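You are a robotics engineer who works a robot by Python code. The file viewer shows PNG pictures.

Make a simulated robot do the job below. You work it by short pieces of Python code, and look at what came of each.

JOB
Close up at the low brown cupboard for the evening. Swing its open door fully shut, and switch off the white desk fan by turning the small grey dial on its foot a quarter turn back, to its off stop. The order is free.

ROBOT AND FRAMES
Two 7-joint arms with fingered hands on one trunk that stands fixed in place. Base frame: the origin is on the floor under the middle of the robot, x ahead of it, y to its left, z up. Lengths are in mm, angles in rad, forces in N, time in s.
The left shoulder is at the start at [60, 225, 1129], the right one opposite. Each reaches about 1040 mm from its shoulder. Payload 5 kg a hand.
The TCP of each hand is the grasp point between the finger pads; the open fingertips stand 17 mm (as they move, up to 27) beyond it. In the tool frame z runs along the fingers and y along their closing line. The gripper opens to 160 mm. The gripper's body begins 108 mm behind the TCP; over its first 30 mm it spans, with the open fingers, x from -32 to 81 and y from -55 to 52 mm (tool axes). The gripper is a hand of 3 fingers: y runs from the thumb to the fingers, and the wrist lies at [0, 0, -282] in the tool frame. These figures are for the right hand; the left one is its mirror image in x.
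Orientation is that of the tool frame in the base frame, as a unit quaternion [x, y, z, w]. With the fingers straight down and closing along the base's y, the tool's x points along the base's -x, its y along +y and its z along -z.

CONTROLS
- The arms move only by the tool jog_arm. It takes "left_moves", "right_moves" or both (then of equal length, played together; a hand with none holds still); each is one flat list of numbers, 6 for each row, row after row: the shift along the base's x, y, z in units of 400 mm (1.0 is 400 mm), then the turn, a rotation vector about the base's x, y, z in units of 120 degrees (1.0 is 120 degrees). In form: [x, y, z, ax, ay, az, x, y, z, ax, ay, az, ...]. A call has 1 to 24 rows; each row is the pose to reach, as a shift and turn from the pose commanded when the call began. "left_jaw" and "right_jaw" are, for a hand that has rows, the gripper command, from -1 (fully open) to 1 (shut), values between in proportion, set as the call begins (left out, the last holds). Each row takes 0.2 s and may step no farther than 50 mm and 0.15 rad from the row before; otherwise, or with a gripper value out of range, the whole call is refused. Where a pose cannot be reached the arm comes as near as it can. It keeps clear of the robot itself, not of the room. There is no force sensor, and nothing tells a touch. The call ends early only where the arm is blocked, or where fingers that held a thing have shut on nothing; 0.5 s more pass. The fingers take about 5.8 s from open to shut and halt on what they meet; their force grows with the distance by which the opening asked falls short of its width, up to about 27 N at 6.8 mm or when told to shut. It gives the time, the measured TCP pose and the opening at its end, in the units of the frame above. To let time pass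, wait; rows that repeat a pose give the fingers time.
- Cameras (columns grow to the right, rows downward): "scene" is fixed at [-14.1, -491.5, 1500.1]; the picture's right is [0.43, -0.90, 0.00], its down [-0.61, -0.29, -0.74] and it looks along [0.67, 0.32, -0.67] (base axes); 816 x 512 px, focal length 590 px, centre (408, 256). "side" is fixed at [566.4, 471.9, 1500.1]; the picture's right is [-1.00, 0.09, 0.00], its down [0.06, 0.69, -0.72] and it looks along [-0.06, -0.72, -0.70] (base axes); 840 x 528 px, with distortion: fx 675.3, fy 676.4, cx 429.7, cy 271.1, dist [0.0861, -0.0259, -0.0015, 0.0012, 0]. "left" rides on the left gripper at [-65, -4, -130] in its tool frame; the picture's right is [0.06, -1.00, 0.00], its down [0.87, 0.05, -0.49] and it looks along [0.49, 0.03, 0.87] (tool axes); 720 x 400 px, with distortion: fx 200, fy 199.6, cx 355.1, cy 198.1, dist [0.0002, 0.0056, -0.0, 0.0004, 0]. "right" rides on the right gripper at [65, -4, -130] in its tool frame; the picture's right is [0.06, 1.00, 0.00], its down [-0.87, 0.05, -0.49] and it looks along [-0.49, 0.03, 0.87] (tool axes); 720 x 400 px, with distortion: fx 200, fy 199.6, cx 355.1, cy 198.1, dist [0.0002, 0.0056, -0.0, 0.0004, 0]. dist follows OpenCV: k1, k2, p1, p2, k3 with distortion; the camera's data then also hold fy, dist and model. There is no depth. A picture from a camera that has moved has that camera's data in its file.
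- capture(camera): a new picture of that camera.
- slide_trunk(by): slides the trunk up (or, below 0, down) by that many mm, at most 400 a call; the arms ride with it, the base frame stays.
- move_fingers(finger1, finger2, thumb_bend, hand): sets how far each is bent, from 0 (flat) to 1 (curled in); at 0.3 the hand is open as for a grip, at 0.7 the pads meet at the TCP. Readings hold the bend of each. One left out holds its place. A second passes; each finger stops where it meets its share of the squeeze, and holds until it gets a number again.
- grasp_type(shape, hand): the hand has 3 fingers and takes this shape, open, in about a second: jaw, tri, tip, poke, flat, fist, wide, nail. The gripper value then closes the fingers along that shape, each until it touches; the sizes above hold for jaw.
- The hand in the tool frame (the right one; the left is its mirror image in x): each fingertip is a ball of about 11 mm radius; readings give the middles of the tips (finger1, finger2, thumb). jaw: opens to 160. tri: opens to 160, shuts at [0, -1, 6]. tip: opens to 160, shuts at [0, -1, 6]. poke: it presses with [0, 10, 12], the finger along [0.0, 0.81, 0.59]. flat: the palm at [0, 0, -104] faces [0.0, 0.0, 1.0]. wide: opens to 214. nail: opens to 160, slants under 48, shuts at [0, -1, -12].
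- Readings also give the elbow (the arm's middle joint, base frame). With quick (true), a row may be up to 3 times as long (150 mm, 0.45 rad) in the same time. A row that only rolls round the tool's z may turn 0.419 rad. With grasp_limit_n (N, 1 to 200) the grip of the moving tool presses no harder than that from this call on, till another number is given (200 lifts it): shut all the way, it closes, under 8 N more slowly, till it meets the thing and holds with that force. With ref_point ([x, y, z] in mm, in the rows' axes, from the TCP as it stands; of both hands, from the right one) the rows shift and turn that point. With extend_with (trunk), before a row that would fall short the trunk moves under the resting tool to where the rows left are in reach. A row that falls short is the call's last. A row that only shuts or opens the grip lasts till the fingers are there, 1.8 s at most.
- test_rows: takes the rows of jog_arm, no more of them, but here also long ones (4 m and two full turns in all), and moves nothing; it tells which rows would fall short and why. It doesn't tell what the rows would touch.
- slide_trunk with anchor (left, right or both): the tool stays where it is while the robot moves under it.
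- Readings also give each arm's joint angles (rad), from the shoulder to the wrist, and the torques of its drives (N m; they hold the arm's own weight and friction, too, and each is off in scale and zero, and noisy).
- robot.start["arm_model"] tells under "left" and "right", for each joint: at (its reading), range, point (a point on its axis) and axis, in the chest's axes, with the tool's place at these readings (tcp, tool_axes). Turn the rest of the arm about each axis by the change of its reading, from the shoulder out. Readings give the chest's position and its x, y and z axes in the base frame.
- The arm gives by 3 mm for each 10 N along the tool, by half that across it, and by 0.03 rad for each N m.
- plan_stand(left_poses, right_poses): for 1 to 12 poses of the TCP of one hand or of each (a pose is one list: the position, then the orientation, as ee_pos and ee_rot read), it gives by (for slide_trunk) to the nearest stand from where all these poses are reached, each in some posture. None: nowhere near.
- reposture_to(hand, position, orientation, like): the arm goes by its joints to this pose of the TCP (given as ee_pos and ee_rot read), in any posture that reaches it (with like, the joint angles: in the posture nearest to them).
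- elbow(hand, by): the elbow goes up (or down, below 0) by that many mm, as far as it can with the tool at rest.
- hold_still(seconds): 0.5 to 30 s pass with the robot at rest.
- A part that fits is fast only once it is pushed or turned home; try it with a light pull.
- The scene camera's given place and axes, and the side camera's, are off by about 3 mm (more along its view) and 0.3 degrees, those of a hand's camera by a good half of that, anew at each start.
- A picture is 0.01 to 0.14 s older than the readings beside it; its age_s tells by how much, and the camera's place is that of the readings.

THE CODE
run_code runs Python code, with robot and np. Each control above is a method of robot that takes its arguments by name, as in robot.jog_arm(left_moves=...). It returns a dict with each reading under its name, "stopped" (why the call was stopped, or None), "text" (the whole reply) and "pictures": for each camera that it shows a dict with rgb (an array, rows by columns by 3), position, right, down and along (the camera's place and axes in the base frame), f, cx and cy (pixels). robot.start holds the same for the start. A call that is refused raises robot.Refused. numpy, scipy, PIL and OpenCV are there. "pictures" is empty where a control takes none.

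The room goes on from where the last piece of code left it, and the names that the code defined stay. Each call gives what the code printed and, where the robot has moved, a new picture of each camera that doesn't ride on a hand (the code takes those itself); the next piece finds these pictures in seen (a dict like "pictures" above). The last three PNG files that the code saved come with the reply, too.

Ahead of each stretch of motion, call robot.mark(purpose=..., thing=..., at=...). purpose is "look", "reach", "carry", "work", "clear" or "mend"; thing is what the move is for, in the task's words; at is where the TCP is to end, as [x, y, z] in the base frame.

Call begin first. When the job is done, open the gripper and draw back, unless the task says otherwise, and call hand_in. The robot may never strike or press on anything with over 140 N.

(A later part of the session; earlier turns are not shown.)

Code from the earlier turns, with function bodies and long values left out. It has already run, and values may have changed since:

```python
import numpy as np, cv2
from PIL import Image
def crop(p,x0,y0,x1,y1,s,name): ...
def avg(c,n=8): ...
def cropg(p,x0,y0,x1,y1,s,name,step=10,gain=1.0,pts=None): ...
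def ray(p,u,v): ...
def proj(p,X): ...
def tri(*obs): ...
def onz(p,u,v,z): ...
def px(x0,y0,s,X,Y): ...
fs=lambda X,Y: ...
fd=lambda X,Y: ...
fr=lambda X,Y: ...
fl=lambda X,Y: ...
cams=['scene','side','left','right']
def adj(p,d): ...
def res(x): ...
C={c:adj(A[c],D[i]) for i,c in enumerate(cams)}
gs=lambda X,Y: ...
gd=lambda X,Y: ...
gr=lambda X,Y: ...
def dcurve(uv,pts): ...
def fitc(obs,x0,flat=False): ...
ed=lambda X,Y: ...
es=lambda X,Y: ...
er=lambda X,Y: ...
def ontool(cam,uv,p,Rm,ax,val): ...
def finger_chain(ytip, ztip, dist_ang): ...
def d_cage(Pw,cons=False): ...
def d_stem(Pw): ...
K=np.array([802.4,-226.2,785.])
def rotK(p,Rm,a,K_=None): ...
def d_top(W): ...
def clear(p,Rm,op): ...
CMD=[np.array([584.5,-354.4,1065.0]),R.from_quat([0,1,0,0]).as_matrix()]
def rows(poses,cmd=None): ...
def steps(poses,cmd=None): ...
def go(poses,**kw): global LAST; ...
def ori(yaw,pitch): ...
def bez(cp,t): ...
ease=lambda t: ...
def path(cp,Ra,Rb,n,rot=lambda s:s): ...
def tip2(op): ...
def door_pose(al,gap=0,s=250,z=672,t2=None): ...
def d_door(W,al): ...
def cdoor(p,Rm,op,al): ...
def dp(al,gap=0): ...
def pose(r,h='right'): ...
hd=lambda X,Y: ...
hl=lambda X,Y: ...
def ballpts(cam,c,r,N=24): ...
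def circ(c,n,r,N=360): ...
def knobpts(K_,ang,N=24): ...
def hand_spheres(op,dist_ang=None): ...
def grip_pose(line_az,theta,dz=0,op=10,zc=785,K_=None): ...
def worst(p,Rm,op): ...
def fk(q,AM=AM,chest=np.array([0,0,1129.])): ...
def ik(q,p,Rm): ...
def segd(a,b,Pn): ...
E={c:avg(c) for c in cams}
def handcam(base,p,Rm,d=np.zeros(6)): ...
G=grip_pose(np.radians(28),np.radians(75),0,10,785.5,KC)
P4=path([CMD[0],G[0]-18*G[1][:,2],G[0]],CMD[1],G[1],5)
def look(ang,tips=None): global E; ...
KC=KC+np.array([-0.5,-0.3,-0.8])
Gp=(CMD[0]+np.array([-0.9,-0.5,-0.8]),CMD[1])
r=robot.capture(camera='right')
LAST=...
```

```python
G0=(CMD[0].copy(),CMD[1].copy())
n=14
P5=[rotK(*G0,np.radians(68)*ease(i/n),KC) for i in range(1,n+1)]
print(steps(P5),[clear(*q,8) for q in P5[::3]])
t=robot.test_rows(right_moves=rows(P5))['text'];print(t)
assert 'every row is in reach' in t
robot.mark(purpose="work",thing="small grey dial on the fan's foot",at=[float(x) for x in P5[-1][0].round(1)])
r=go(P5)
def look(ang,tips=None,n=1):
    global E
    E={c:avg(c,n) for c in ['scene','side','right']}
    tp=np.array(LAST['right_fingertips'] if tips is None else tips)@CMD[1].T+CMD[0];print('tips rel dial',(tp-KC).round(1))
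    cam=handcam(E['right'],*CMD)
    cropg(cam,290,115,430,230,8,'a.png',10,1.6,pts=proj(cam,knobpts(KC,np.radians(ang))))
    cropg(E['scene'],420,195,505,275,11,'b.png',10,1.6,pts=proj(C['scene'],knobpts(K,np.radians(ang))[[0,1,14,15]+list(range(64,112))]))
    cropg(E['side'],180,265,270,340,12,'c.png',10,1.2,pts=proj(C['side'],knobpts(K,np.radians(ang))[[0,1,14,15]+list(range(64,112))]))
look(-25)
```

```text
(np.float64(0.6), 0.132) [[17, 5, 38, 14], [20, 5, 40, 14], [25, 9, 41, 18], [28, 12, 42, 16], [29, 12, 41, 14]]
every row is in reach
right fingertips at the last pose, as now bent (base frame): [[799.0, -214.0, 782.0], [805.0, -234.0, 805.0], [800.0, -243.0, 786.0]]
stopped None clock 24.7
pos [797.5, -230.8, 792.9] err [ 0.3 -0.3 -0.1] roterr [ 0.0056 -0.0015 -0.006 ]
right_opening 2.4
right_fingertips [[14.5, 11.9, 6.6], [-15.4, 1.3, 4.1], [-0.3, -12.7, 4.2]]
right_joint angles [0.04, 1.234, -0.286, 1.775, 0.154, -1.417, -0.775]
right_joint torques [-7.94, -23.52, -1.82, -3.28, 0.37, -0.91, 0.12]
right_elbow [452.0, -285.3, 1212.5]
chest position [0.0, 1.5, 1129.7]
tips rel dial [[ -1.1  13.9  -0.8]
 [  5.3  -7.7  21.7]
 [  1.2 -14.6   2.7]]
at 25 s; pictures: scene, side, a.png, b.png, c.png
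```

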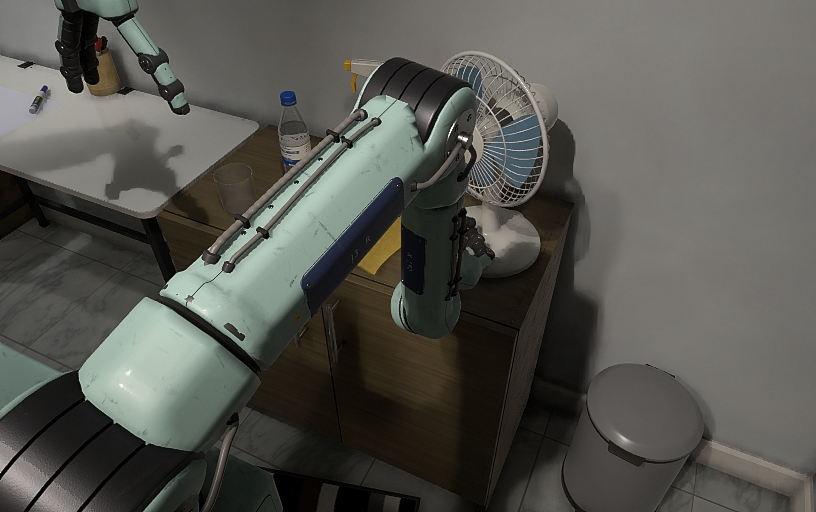

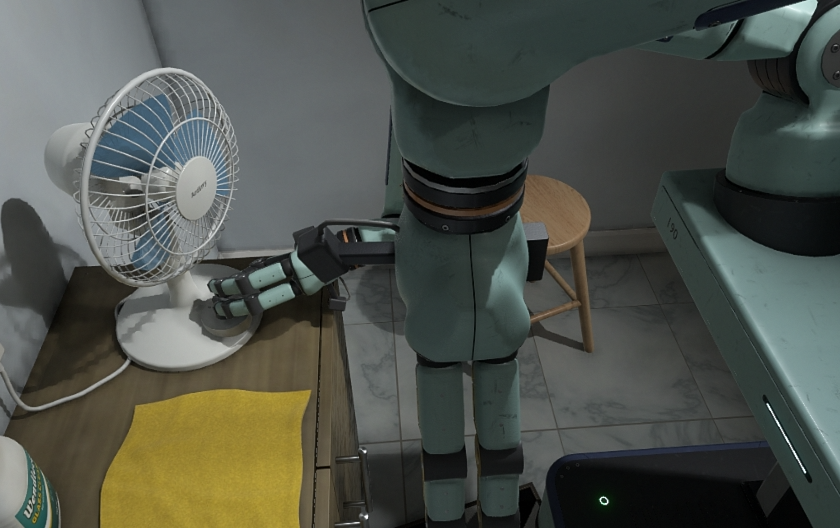

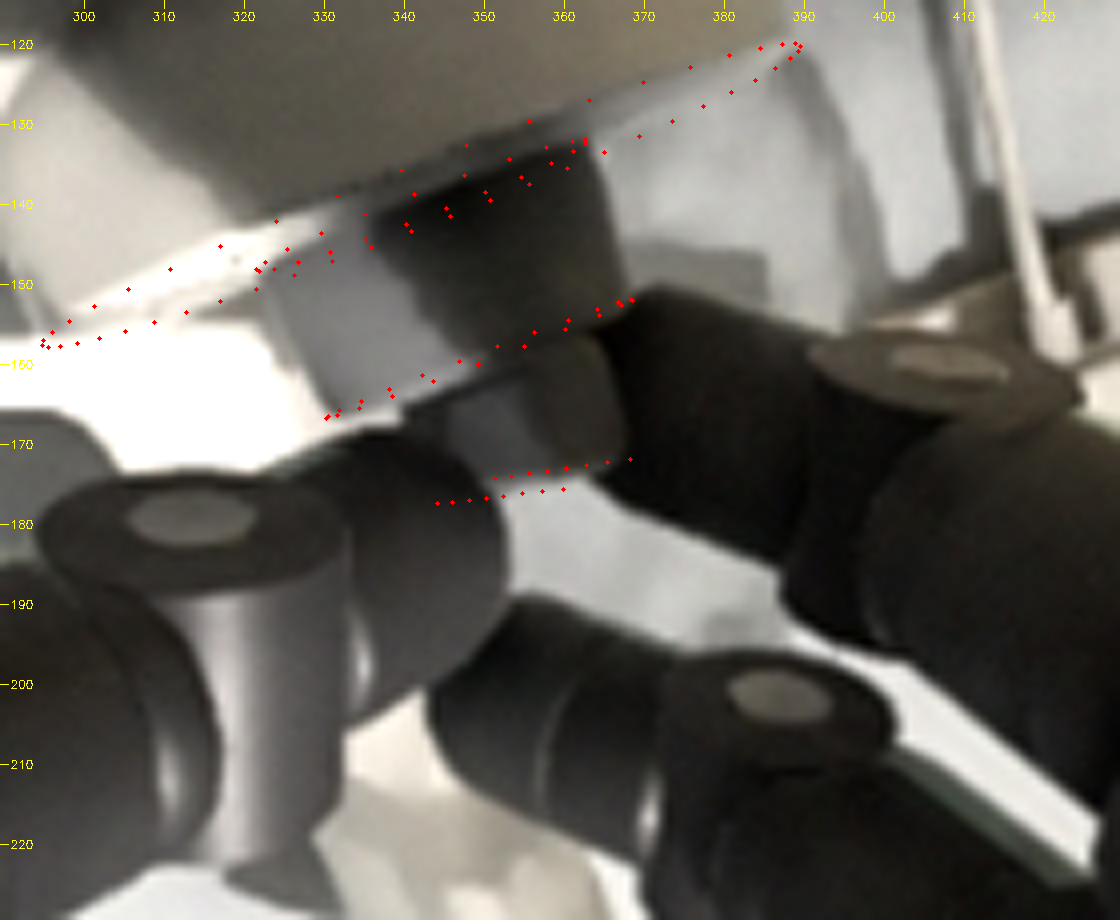

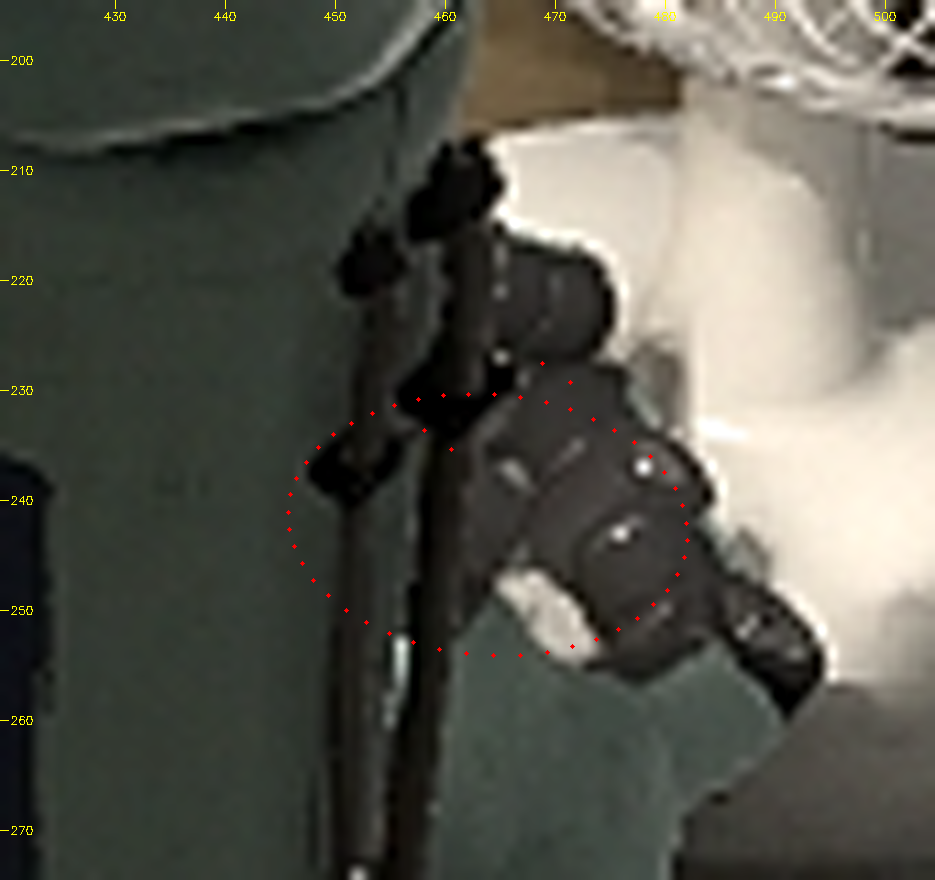

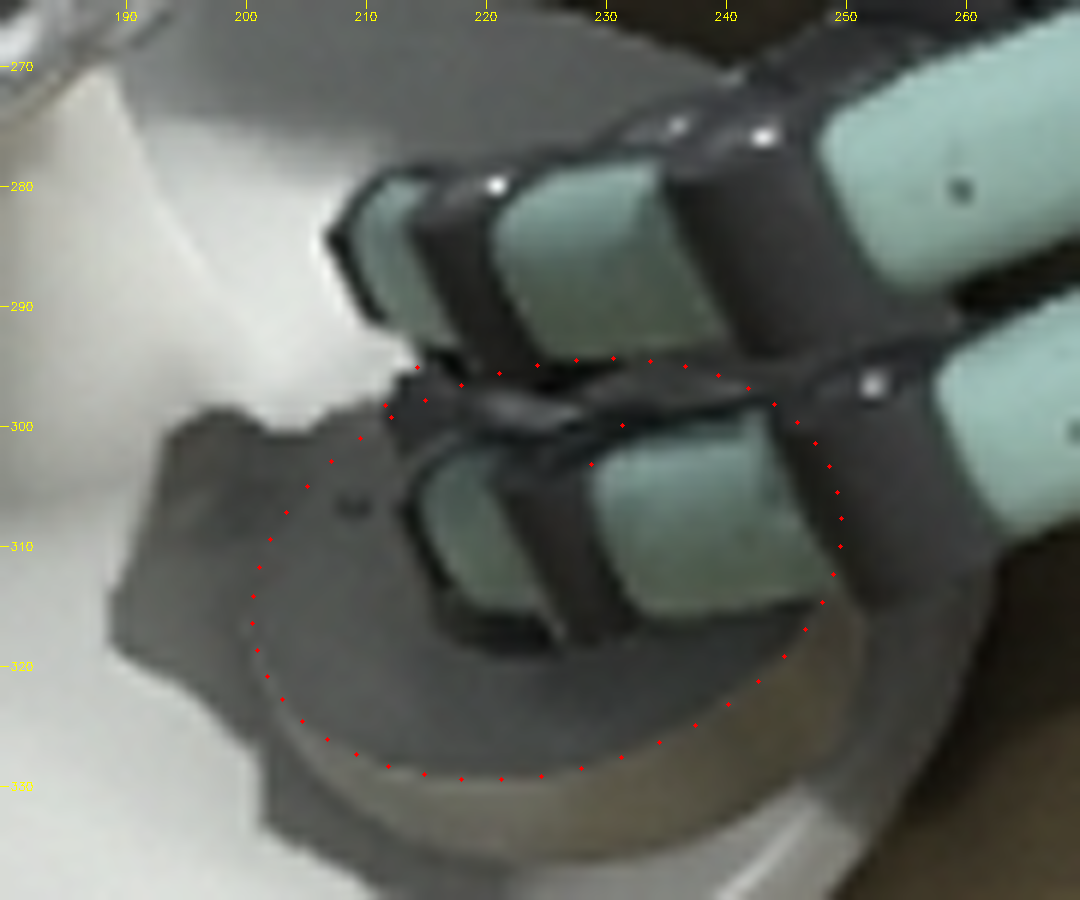

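```python
F1={c:avg(c,10) for c in ['right','side']}
def ridge_strip(pic,cmd,name,gain=3.0):
    cam=handcam(pic,*cmd);v=KC-cam['position'];v[2]=0;dist=np.linalg.norm(v);v/=dist;l=np.array([-v[1],v[0],0])
    us=np.arange(-22,22,0.05);zs=np.arange(6,-30,-0.05)
    U,Z=np.meshgrid(us,zs);X=KC+U[...,None]*l+Z[...,None]*np.array([0,0,1.])
    uv=proj(cam,X.reshape(-1,3)).reshape(*U.shape,2).astype(np.float32)
    im=cv2.remap(np.mean(pic['all'],0).astype(np.float32),uv[...,0],uv[...,1],cv2.INTER_CUBIC)
    o=np.ascontiguousarray(np.clip(255*(np.maximum(im,0)*gain/255)**0.8,0,255).astype(np.uint8))
    for u in range(-20,21,2):
        X_=int((u+22)/0.05);cv2.line(o,(X_,215),(X_,225),(255,255,0),1);cv2.putText(o,str(u),(X_-8,240),0,0.35,(255,255,0),1);cv2.line(o,(X_,475),(X_,485),(255,0,0),1)
    Image.fromarray(o).save(name)
    caz=np.degrees(np.arctan2(-v[1],-v[0]));print('cam az',caz,'dist',dist)
    return im,us,zs,caz,dist
im,us,zs,caz,dist=ridge_strip(F1['right'],CMD,'a.png')
def lat(cam,uv,K_):
    v=K_-cam['position'];v[2]=0;d=np.linalg.norm(v);v/=d;l=np.array([-v[1],v[0],0]);o,r_=ray(cam,*uv);X=o+r_*d/(r_@v);return round((X-K_)@l,2),round(X[2]-K_[2],1)
ee=lambda X,Y:px(290,115,8,X,Y)
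c0=handcam(F1['right'],*G)
print('before',[lat(c0,ee(*q),KC) for q in [(365,455),(585,390),(638,370),(322,400),(620,295)]])
c1=handcam(F1['right'],*CMD)
print('now',[lat(c1,ee(*q),KC) for q in [(540,405),(617,390),(325,412),(630,300)]])
cropg(F1['side'],200,285,245,320,22,'b.png',5,2.4,pts=proj(C['side'],knobpts(K,np.radians(-25))[:16]))
```

```text
cam az 179.43965451151615 dist 146.2513071262737
before [(np.float64(-11.69), np.float64(-6.8)), (np.float64(9.02), np.float64(-5.1)), (np.float64(14.12), np.float64(-5.1)), (np.float64(-13.44), np.float64(-12.7)), (np.float64(14.86), np.float64(-11.9))]
now [(np.float64(3.71), np.float64(-6.1)), (np.float64(10.69), np.float64(-4.9)), (np.float64(-14.61), np.float64(-12.5)), (np.float64(14.51), np.float64(-11.9))]
at 28 s; pictures: a.png, b.png
```

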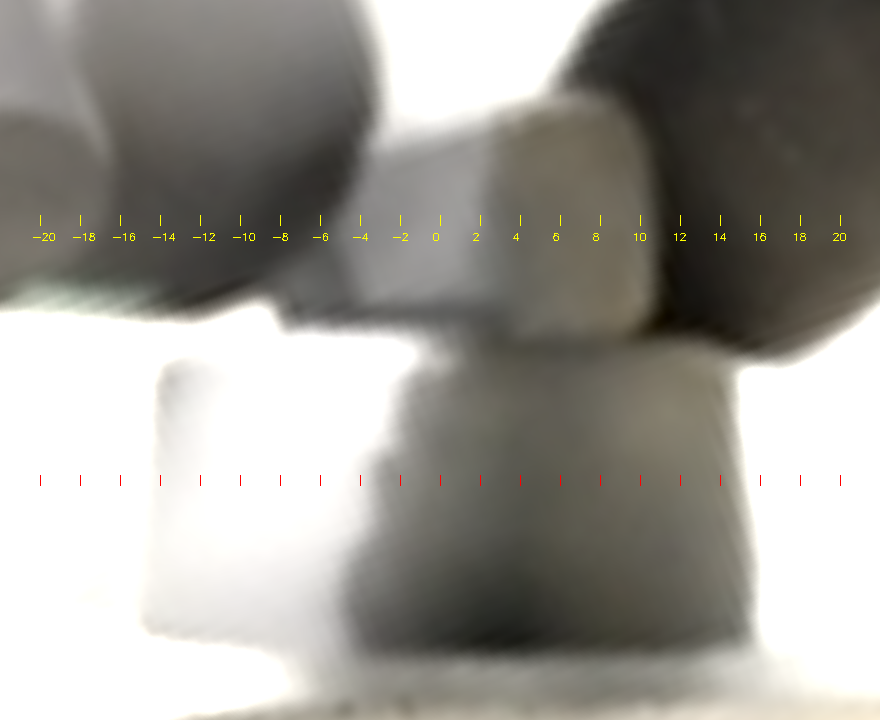

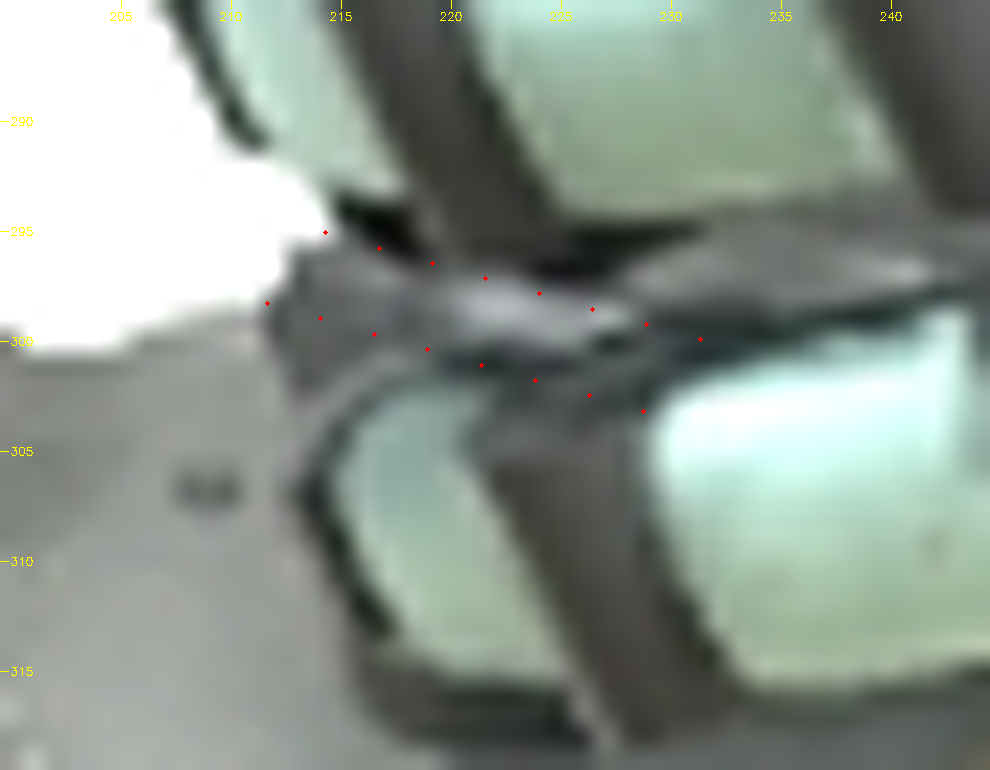

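```python
P6=[rotK(*G0,np.radians(a),KC) for a in (71,74)]
robot.mark(purpose="work",thing="small grey dial on the fan's foot",at=[float(x) for x in P6[-1][0].round(1)])
r=go(P6)
F2={c:avg(c,3) for c in ['right','side']}
_=ridge_strip(F2['right'],CMD,'a.png')
cropg(F2['side'],200,285,245,320,22,'b.png',5,2.4,pts=proj(C['side'],knobpts(K,np.radians(-25))[:16]))
```

```text
stopped None clock 28.8
pos [795.7, -231.3, 792.4] err [-1.9 -0.5 -0.6] roterr [ 0.0057  0.0055 -0.0098]
right_opening 0.0
right_fingertips [[15.0, 12.7, 8.1], [-14.6, 1.1, 4.5], [0.6, -13.5, 3.4]]
right_joint angles [0.061, 1.225, -0.325, 1.752, -0.009, -1.393, -0.721]
right_joint torques [-9.06, -23.9, -1.96, -3.16, -0.23, -1.01, 0.28]
right_elbow [449.9, -290.9, 1215.4]
chest position [0.0, 1.1, 1129.7]
cam az -174.56034548848388 dist 146.2513071262737
at 29 s; pictures: scene, side, a.png, b.png
```

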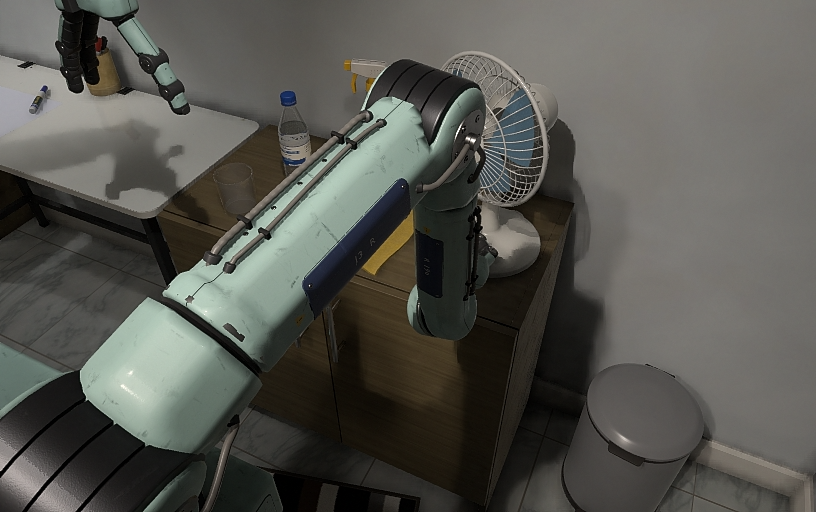

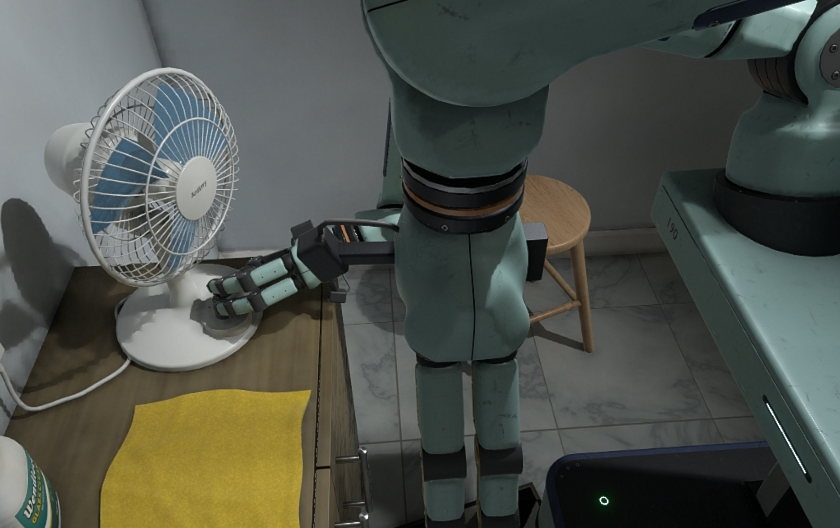

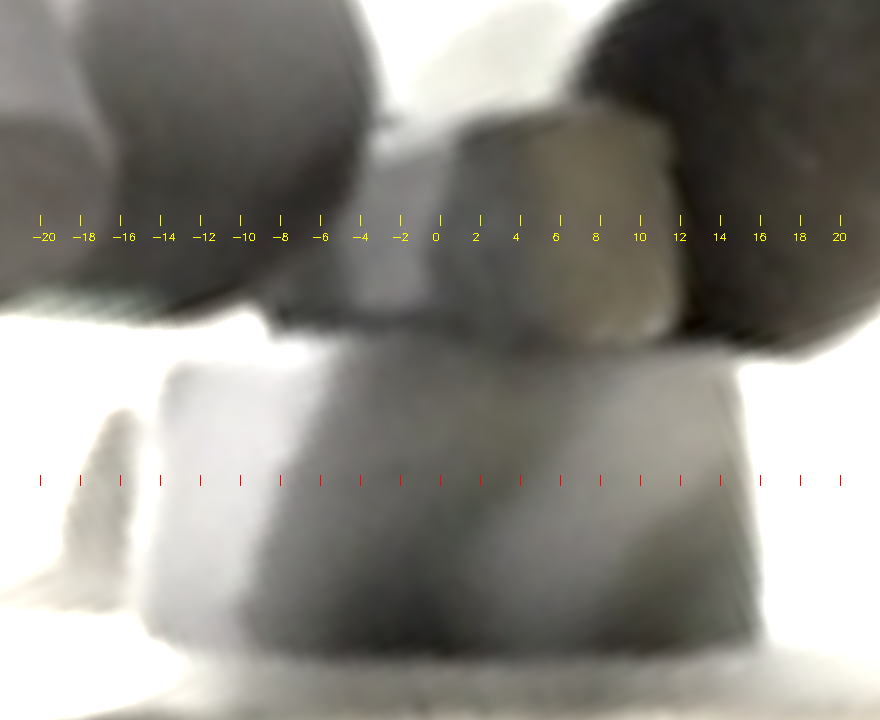

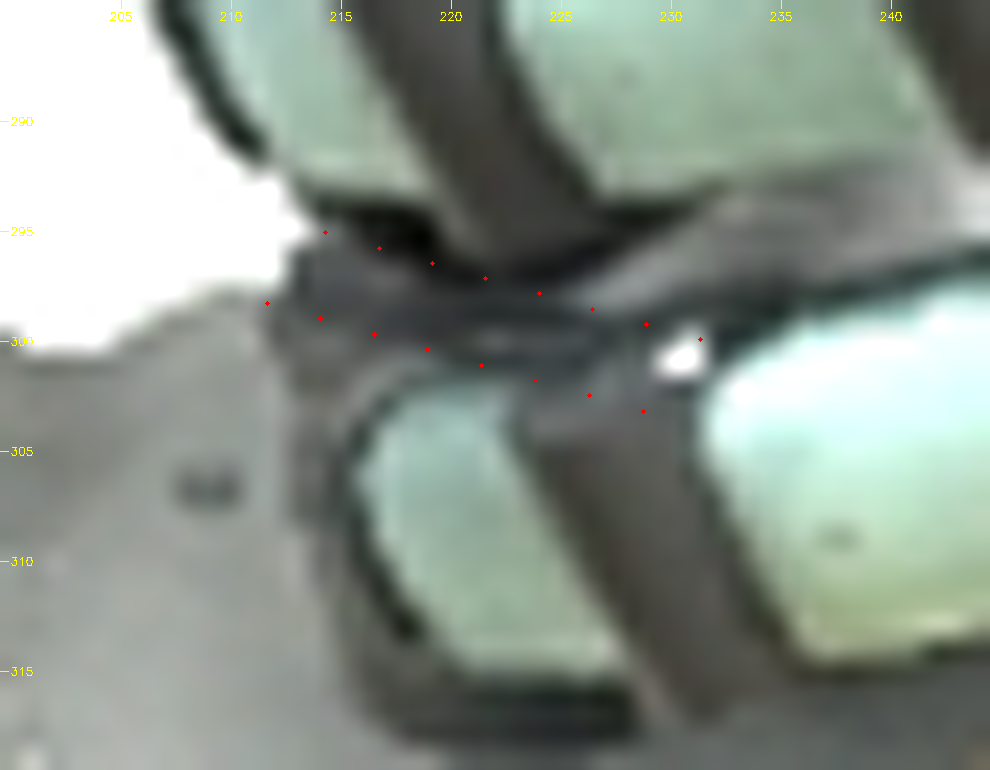

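```python
zt=CMD[1][:,2]
END=CMD[0]+np.array([-200,-45,85])
lift=[(CMD[0]+[0,0,h],CMD[1]) for h in (0,0.5,2,4)]
st=lift[-1][0];n=14
P7=lift+[(bez([st,st-60*zt+[0,0,3],END+[50,10,-25],END],ease(i/n))+np.array([0,0,2.])*(1-i/n),CMD[1]) for i in range(1,n+1)]
cl=[clear(*q,2+27.6*0.2*(i+1)+7) for i,q in enumerate(P7)]+[clear(*P7[-1],160)]
print(steps(P7),cl)
t=robot.test_rows(right_moves=rows(P7))['text'];print(t)
assert 'every row is in reach' in t and np.min(cl)>3
robot.mark(purpose="clear",thing="small grey dial on the fan's foot",at=[float(x) for x in END.round(1)])
r=go(P7,right_jaw=-1)
Z={c:avg(c,4) for c in cams}
cropg(Z['side'],190,280,265,345,14,'a.png',pts=proj(C['side'],knobpts(K,np.radians(-25))[[0,1,14,15]+list(range(64,112))]))
crop(Z['right'],0,0,720,400,2,'r.png')
cropg(Z['left'],380,0,680,130,5,'l.png',20,1.5)
```

```text
(np.float64(26.9), 0.0) [[30, 13, 38, 13], [30, 12, 38, 13], [29, 11, 37, 14], [28, 9, 37, 16], [26, 7, 39, 19], [28, 8, 45, 21], [30, 10, 56, 26], [37, 13, 72, 32], [46, 26, 92, 41], [61, 45, 116, 55], [79, 66, 141, 77], [98, 80, 167, 89], [116, 94, 190, 98], [131, 107, 209, 107], [142, 118, 224, 114], [150, 126, 235, 120], [155, 131, 242, 123], [157, 133, 244, 123], [162, 141, 249, 112]]
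every row is in reach
right fingertips at the last pose, as now bent (base frame): [[599.0, -257.0, 868.0], [607.0, -279.0, 890.0], [603.0, -287.0, 871.0]]
stopped None clock 35.5
pos [597.0, -275.3, 877.2] err [-0.6  0.5 -0.8] roterr [-0.0023 -0.0017  0.0002]
right_opening 159.4
right_fingertips [[15.0, 90.0, 7.2], [-15.6, 91.4, 6.2], [0.3, -91.6, 5.0]]
right_joint angles [0.23, 0.922, -0.346, 2.41, -0.037, -1.855, -0.77]
right_joint torques [-6.21, -19.15, -0.76, 0.69, -0.33, -1.81, 0.25]
right_elbow [391.4, -382.6, 1298.1]
chest position [0.0, -0.2, 1128.1]
at 36 s; pictures: scene, side, a.png, r.png, l.png
```

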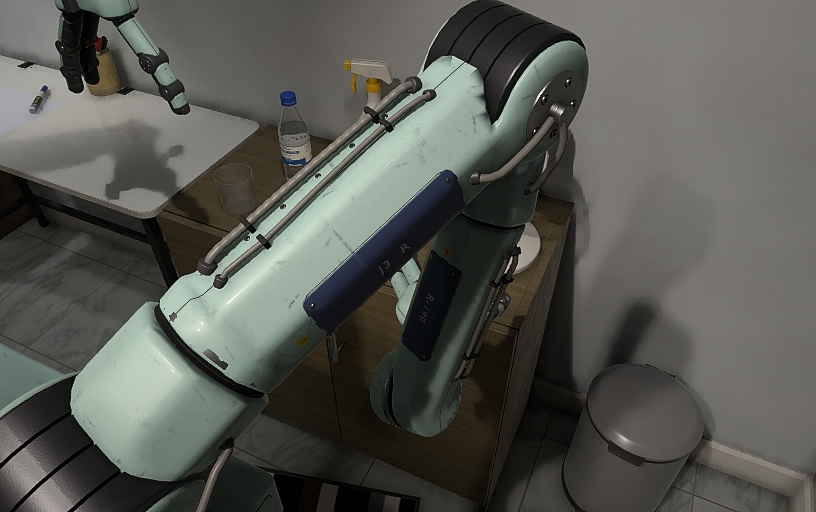

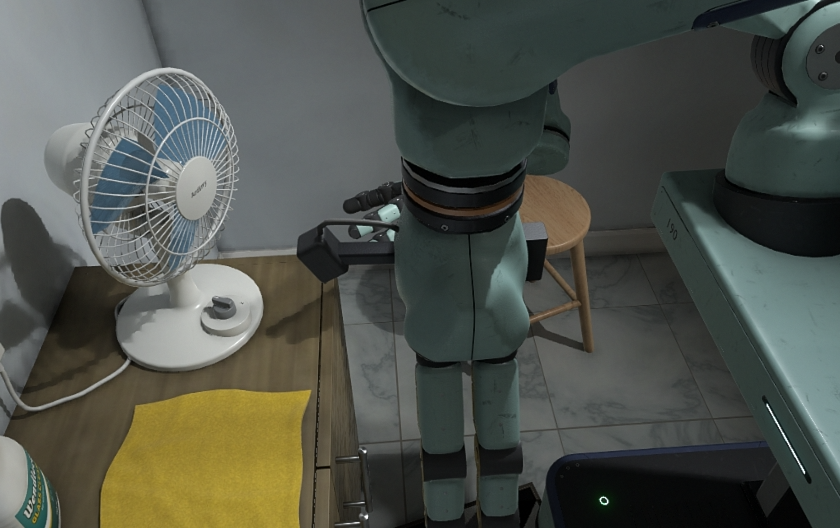

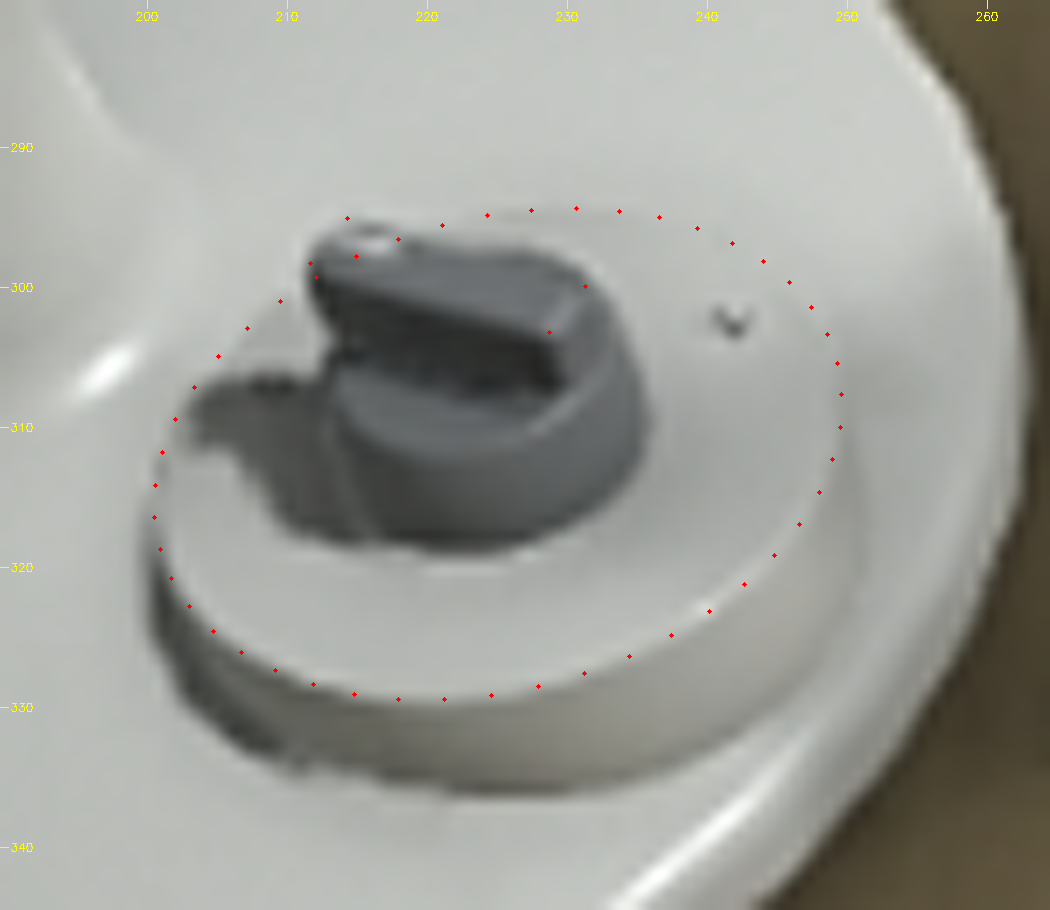

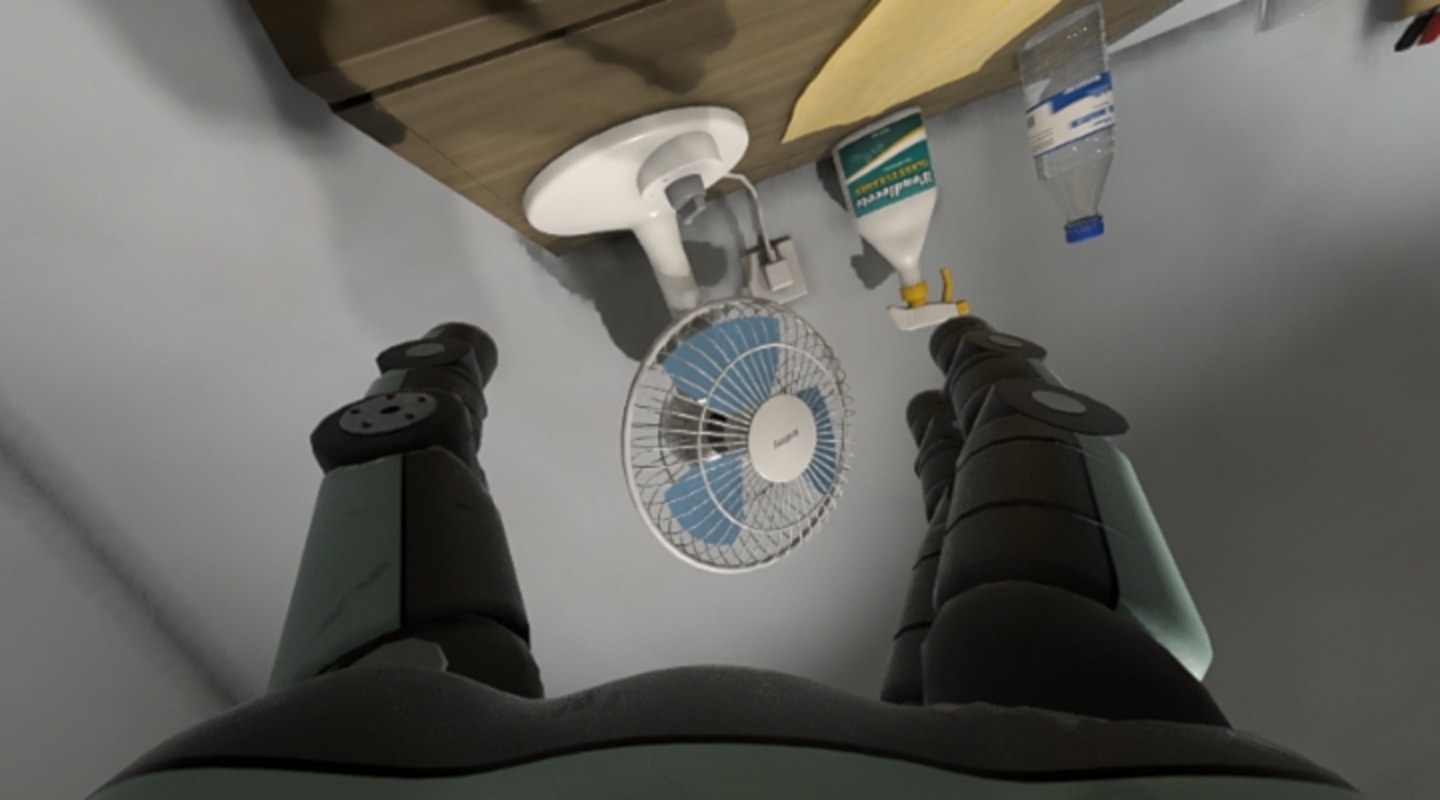

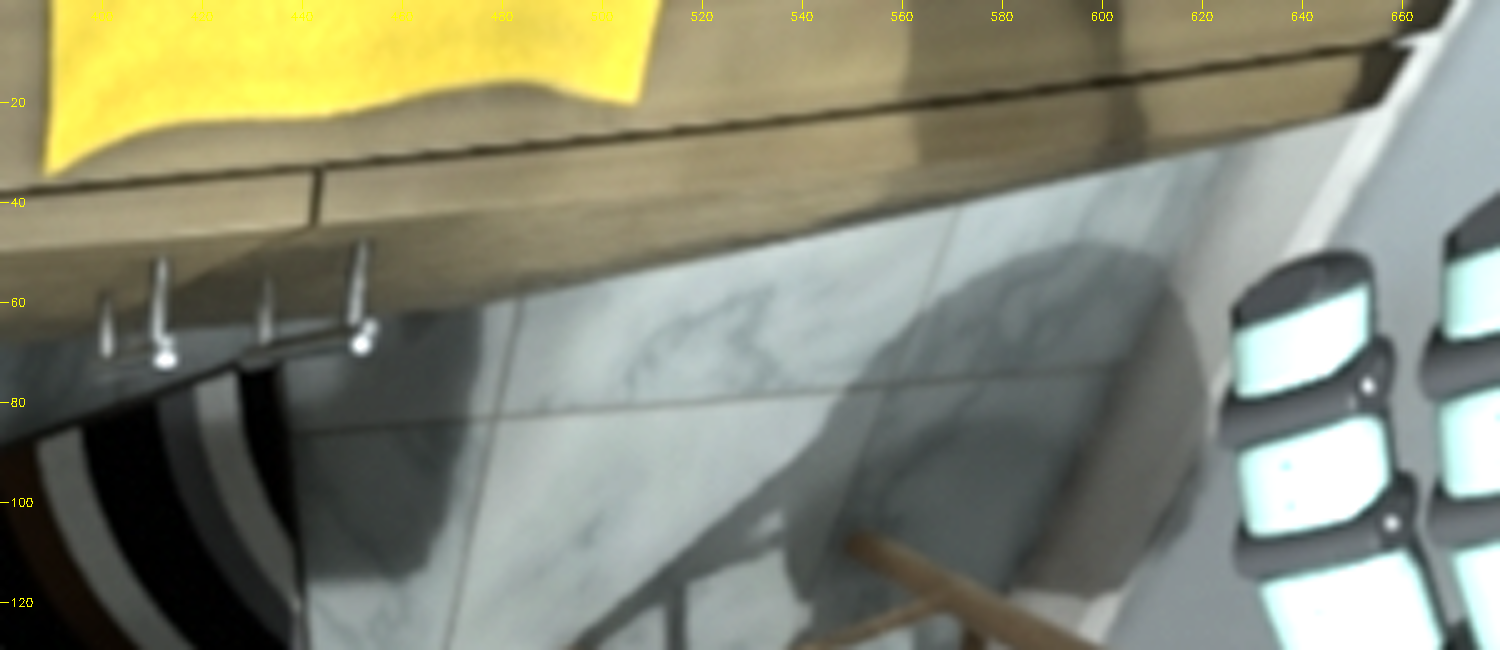

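Request:
hand_in()

```text
Handed in.
```

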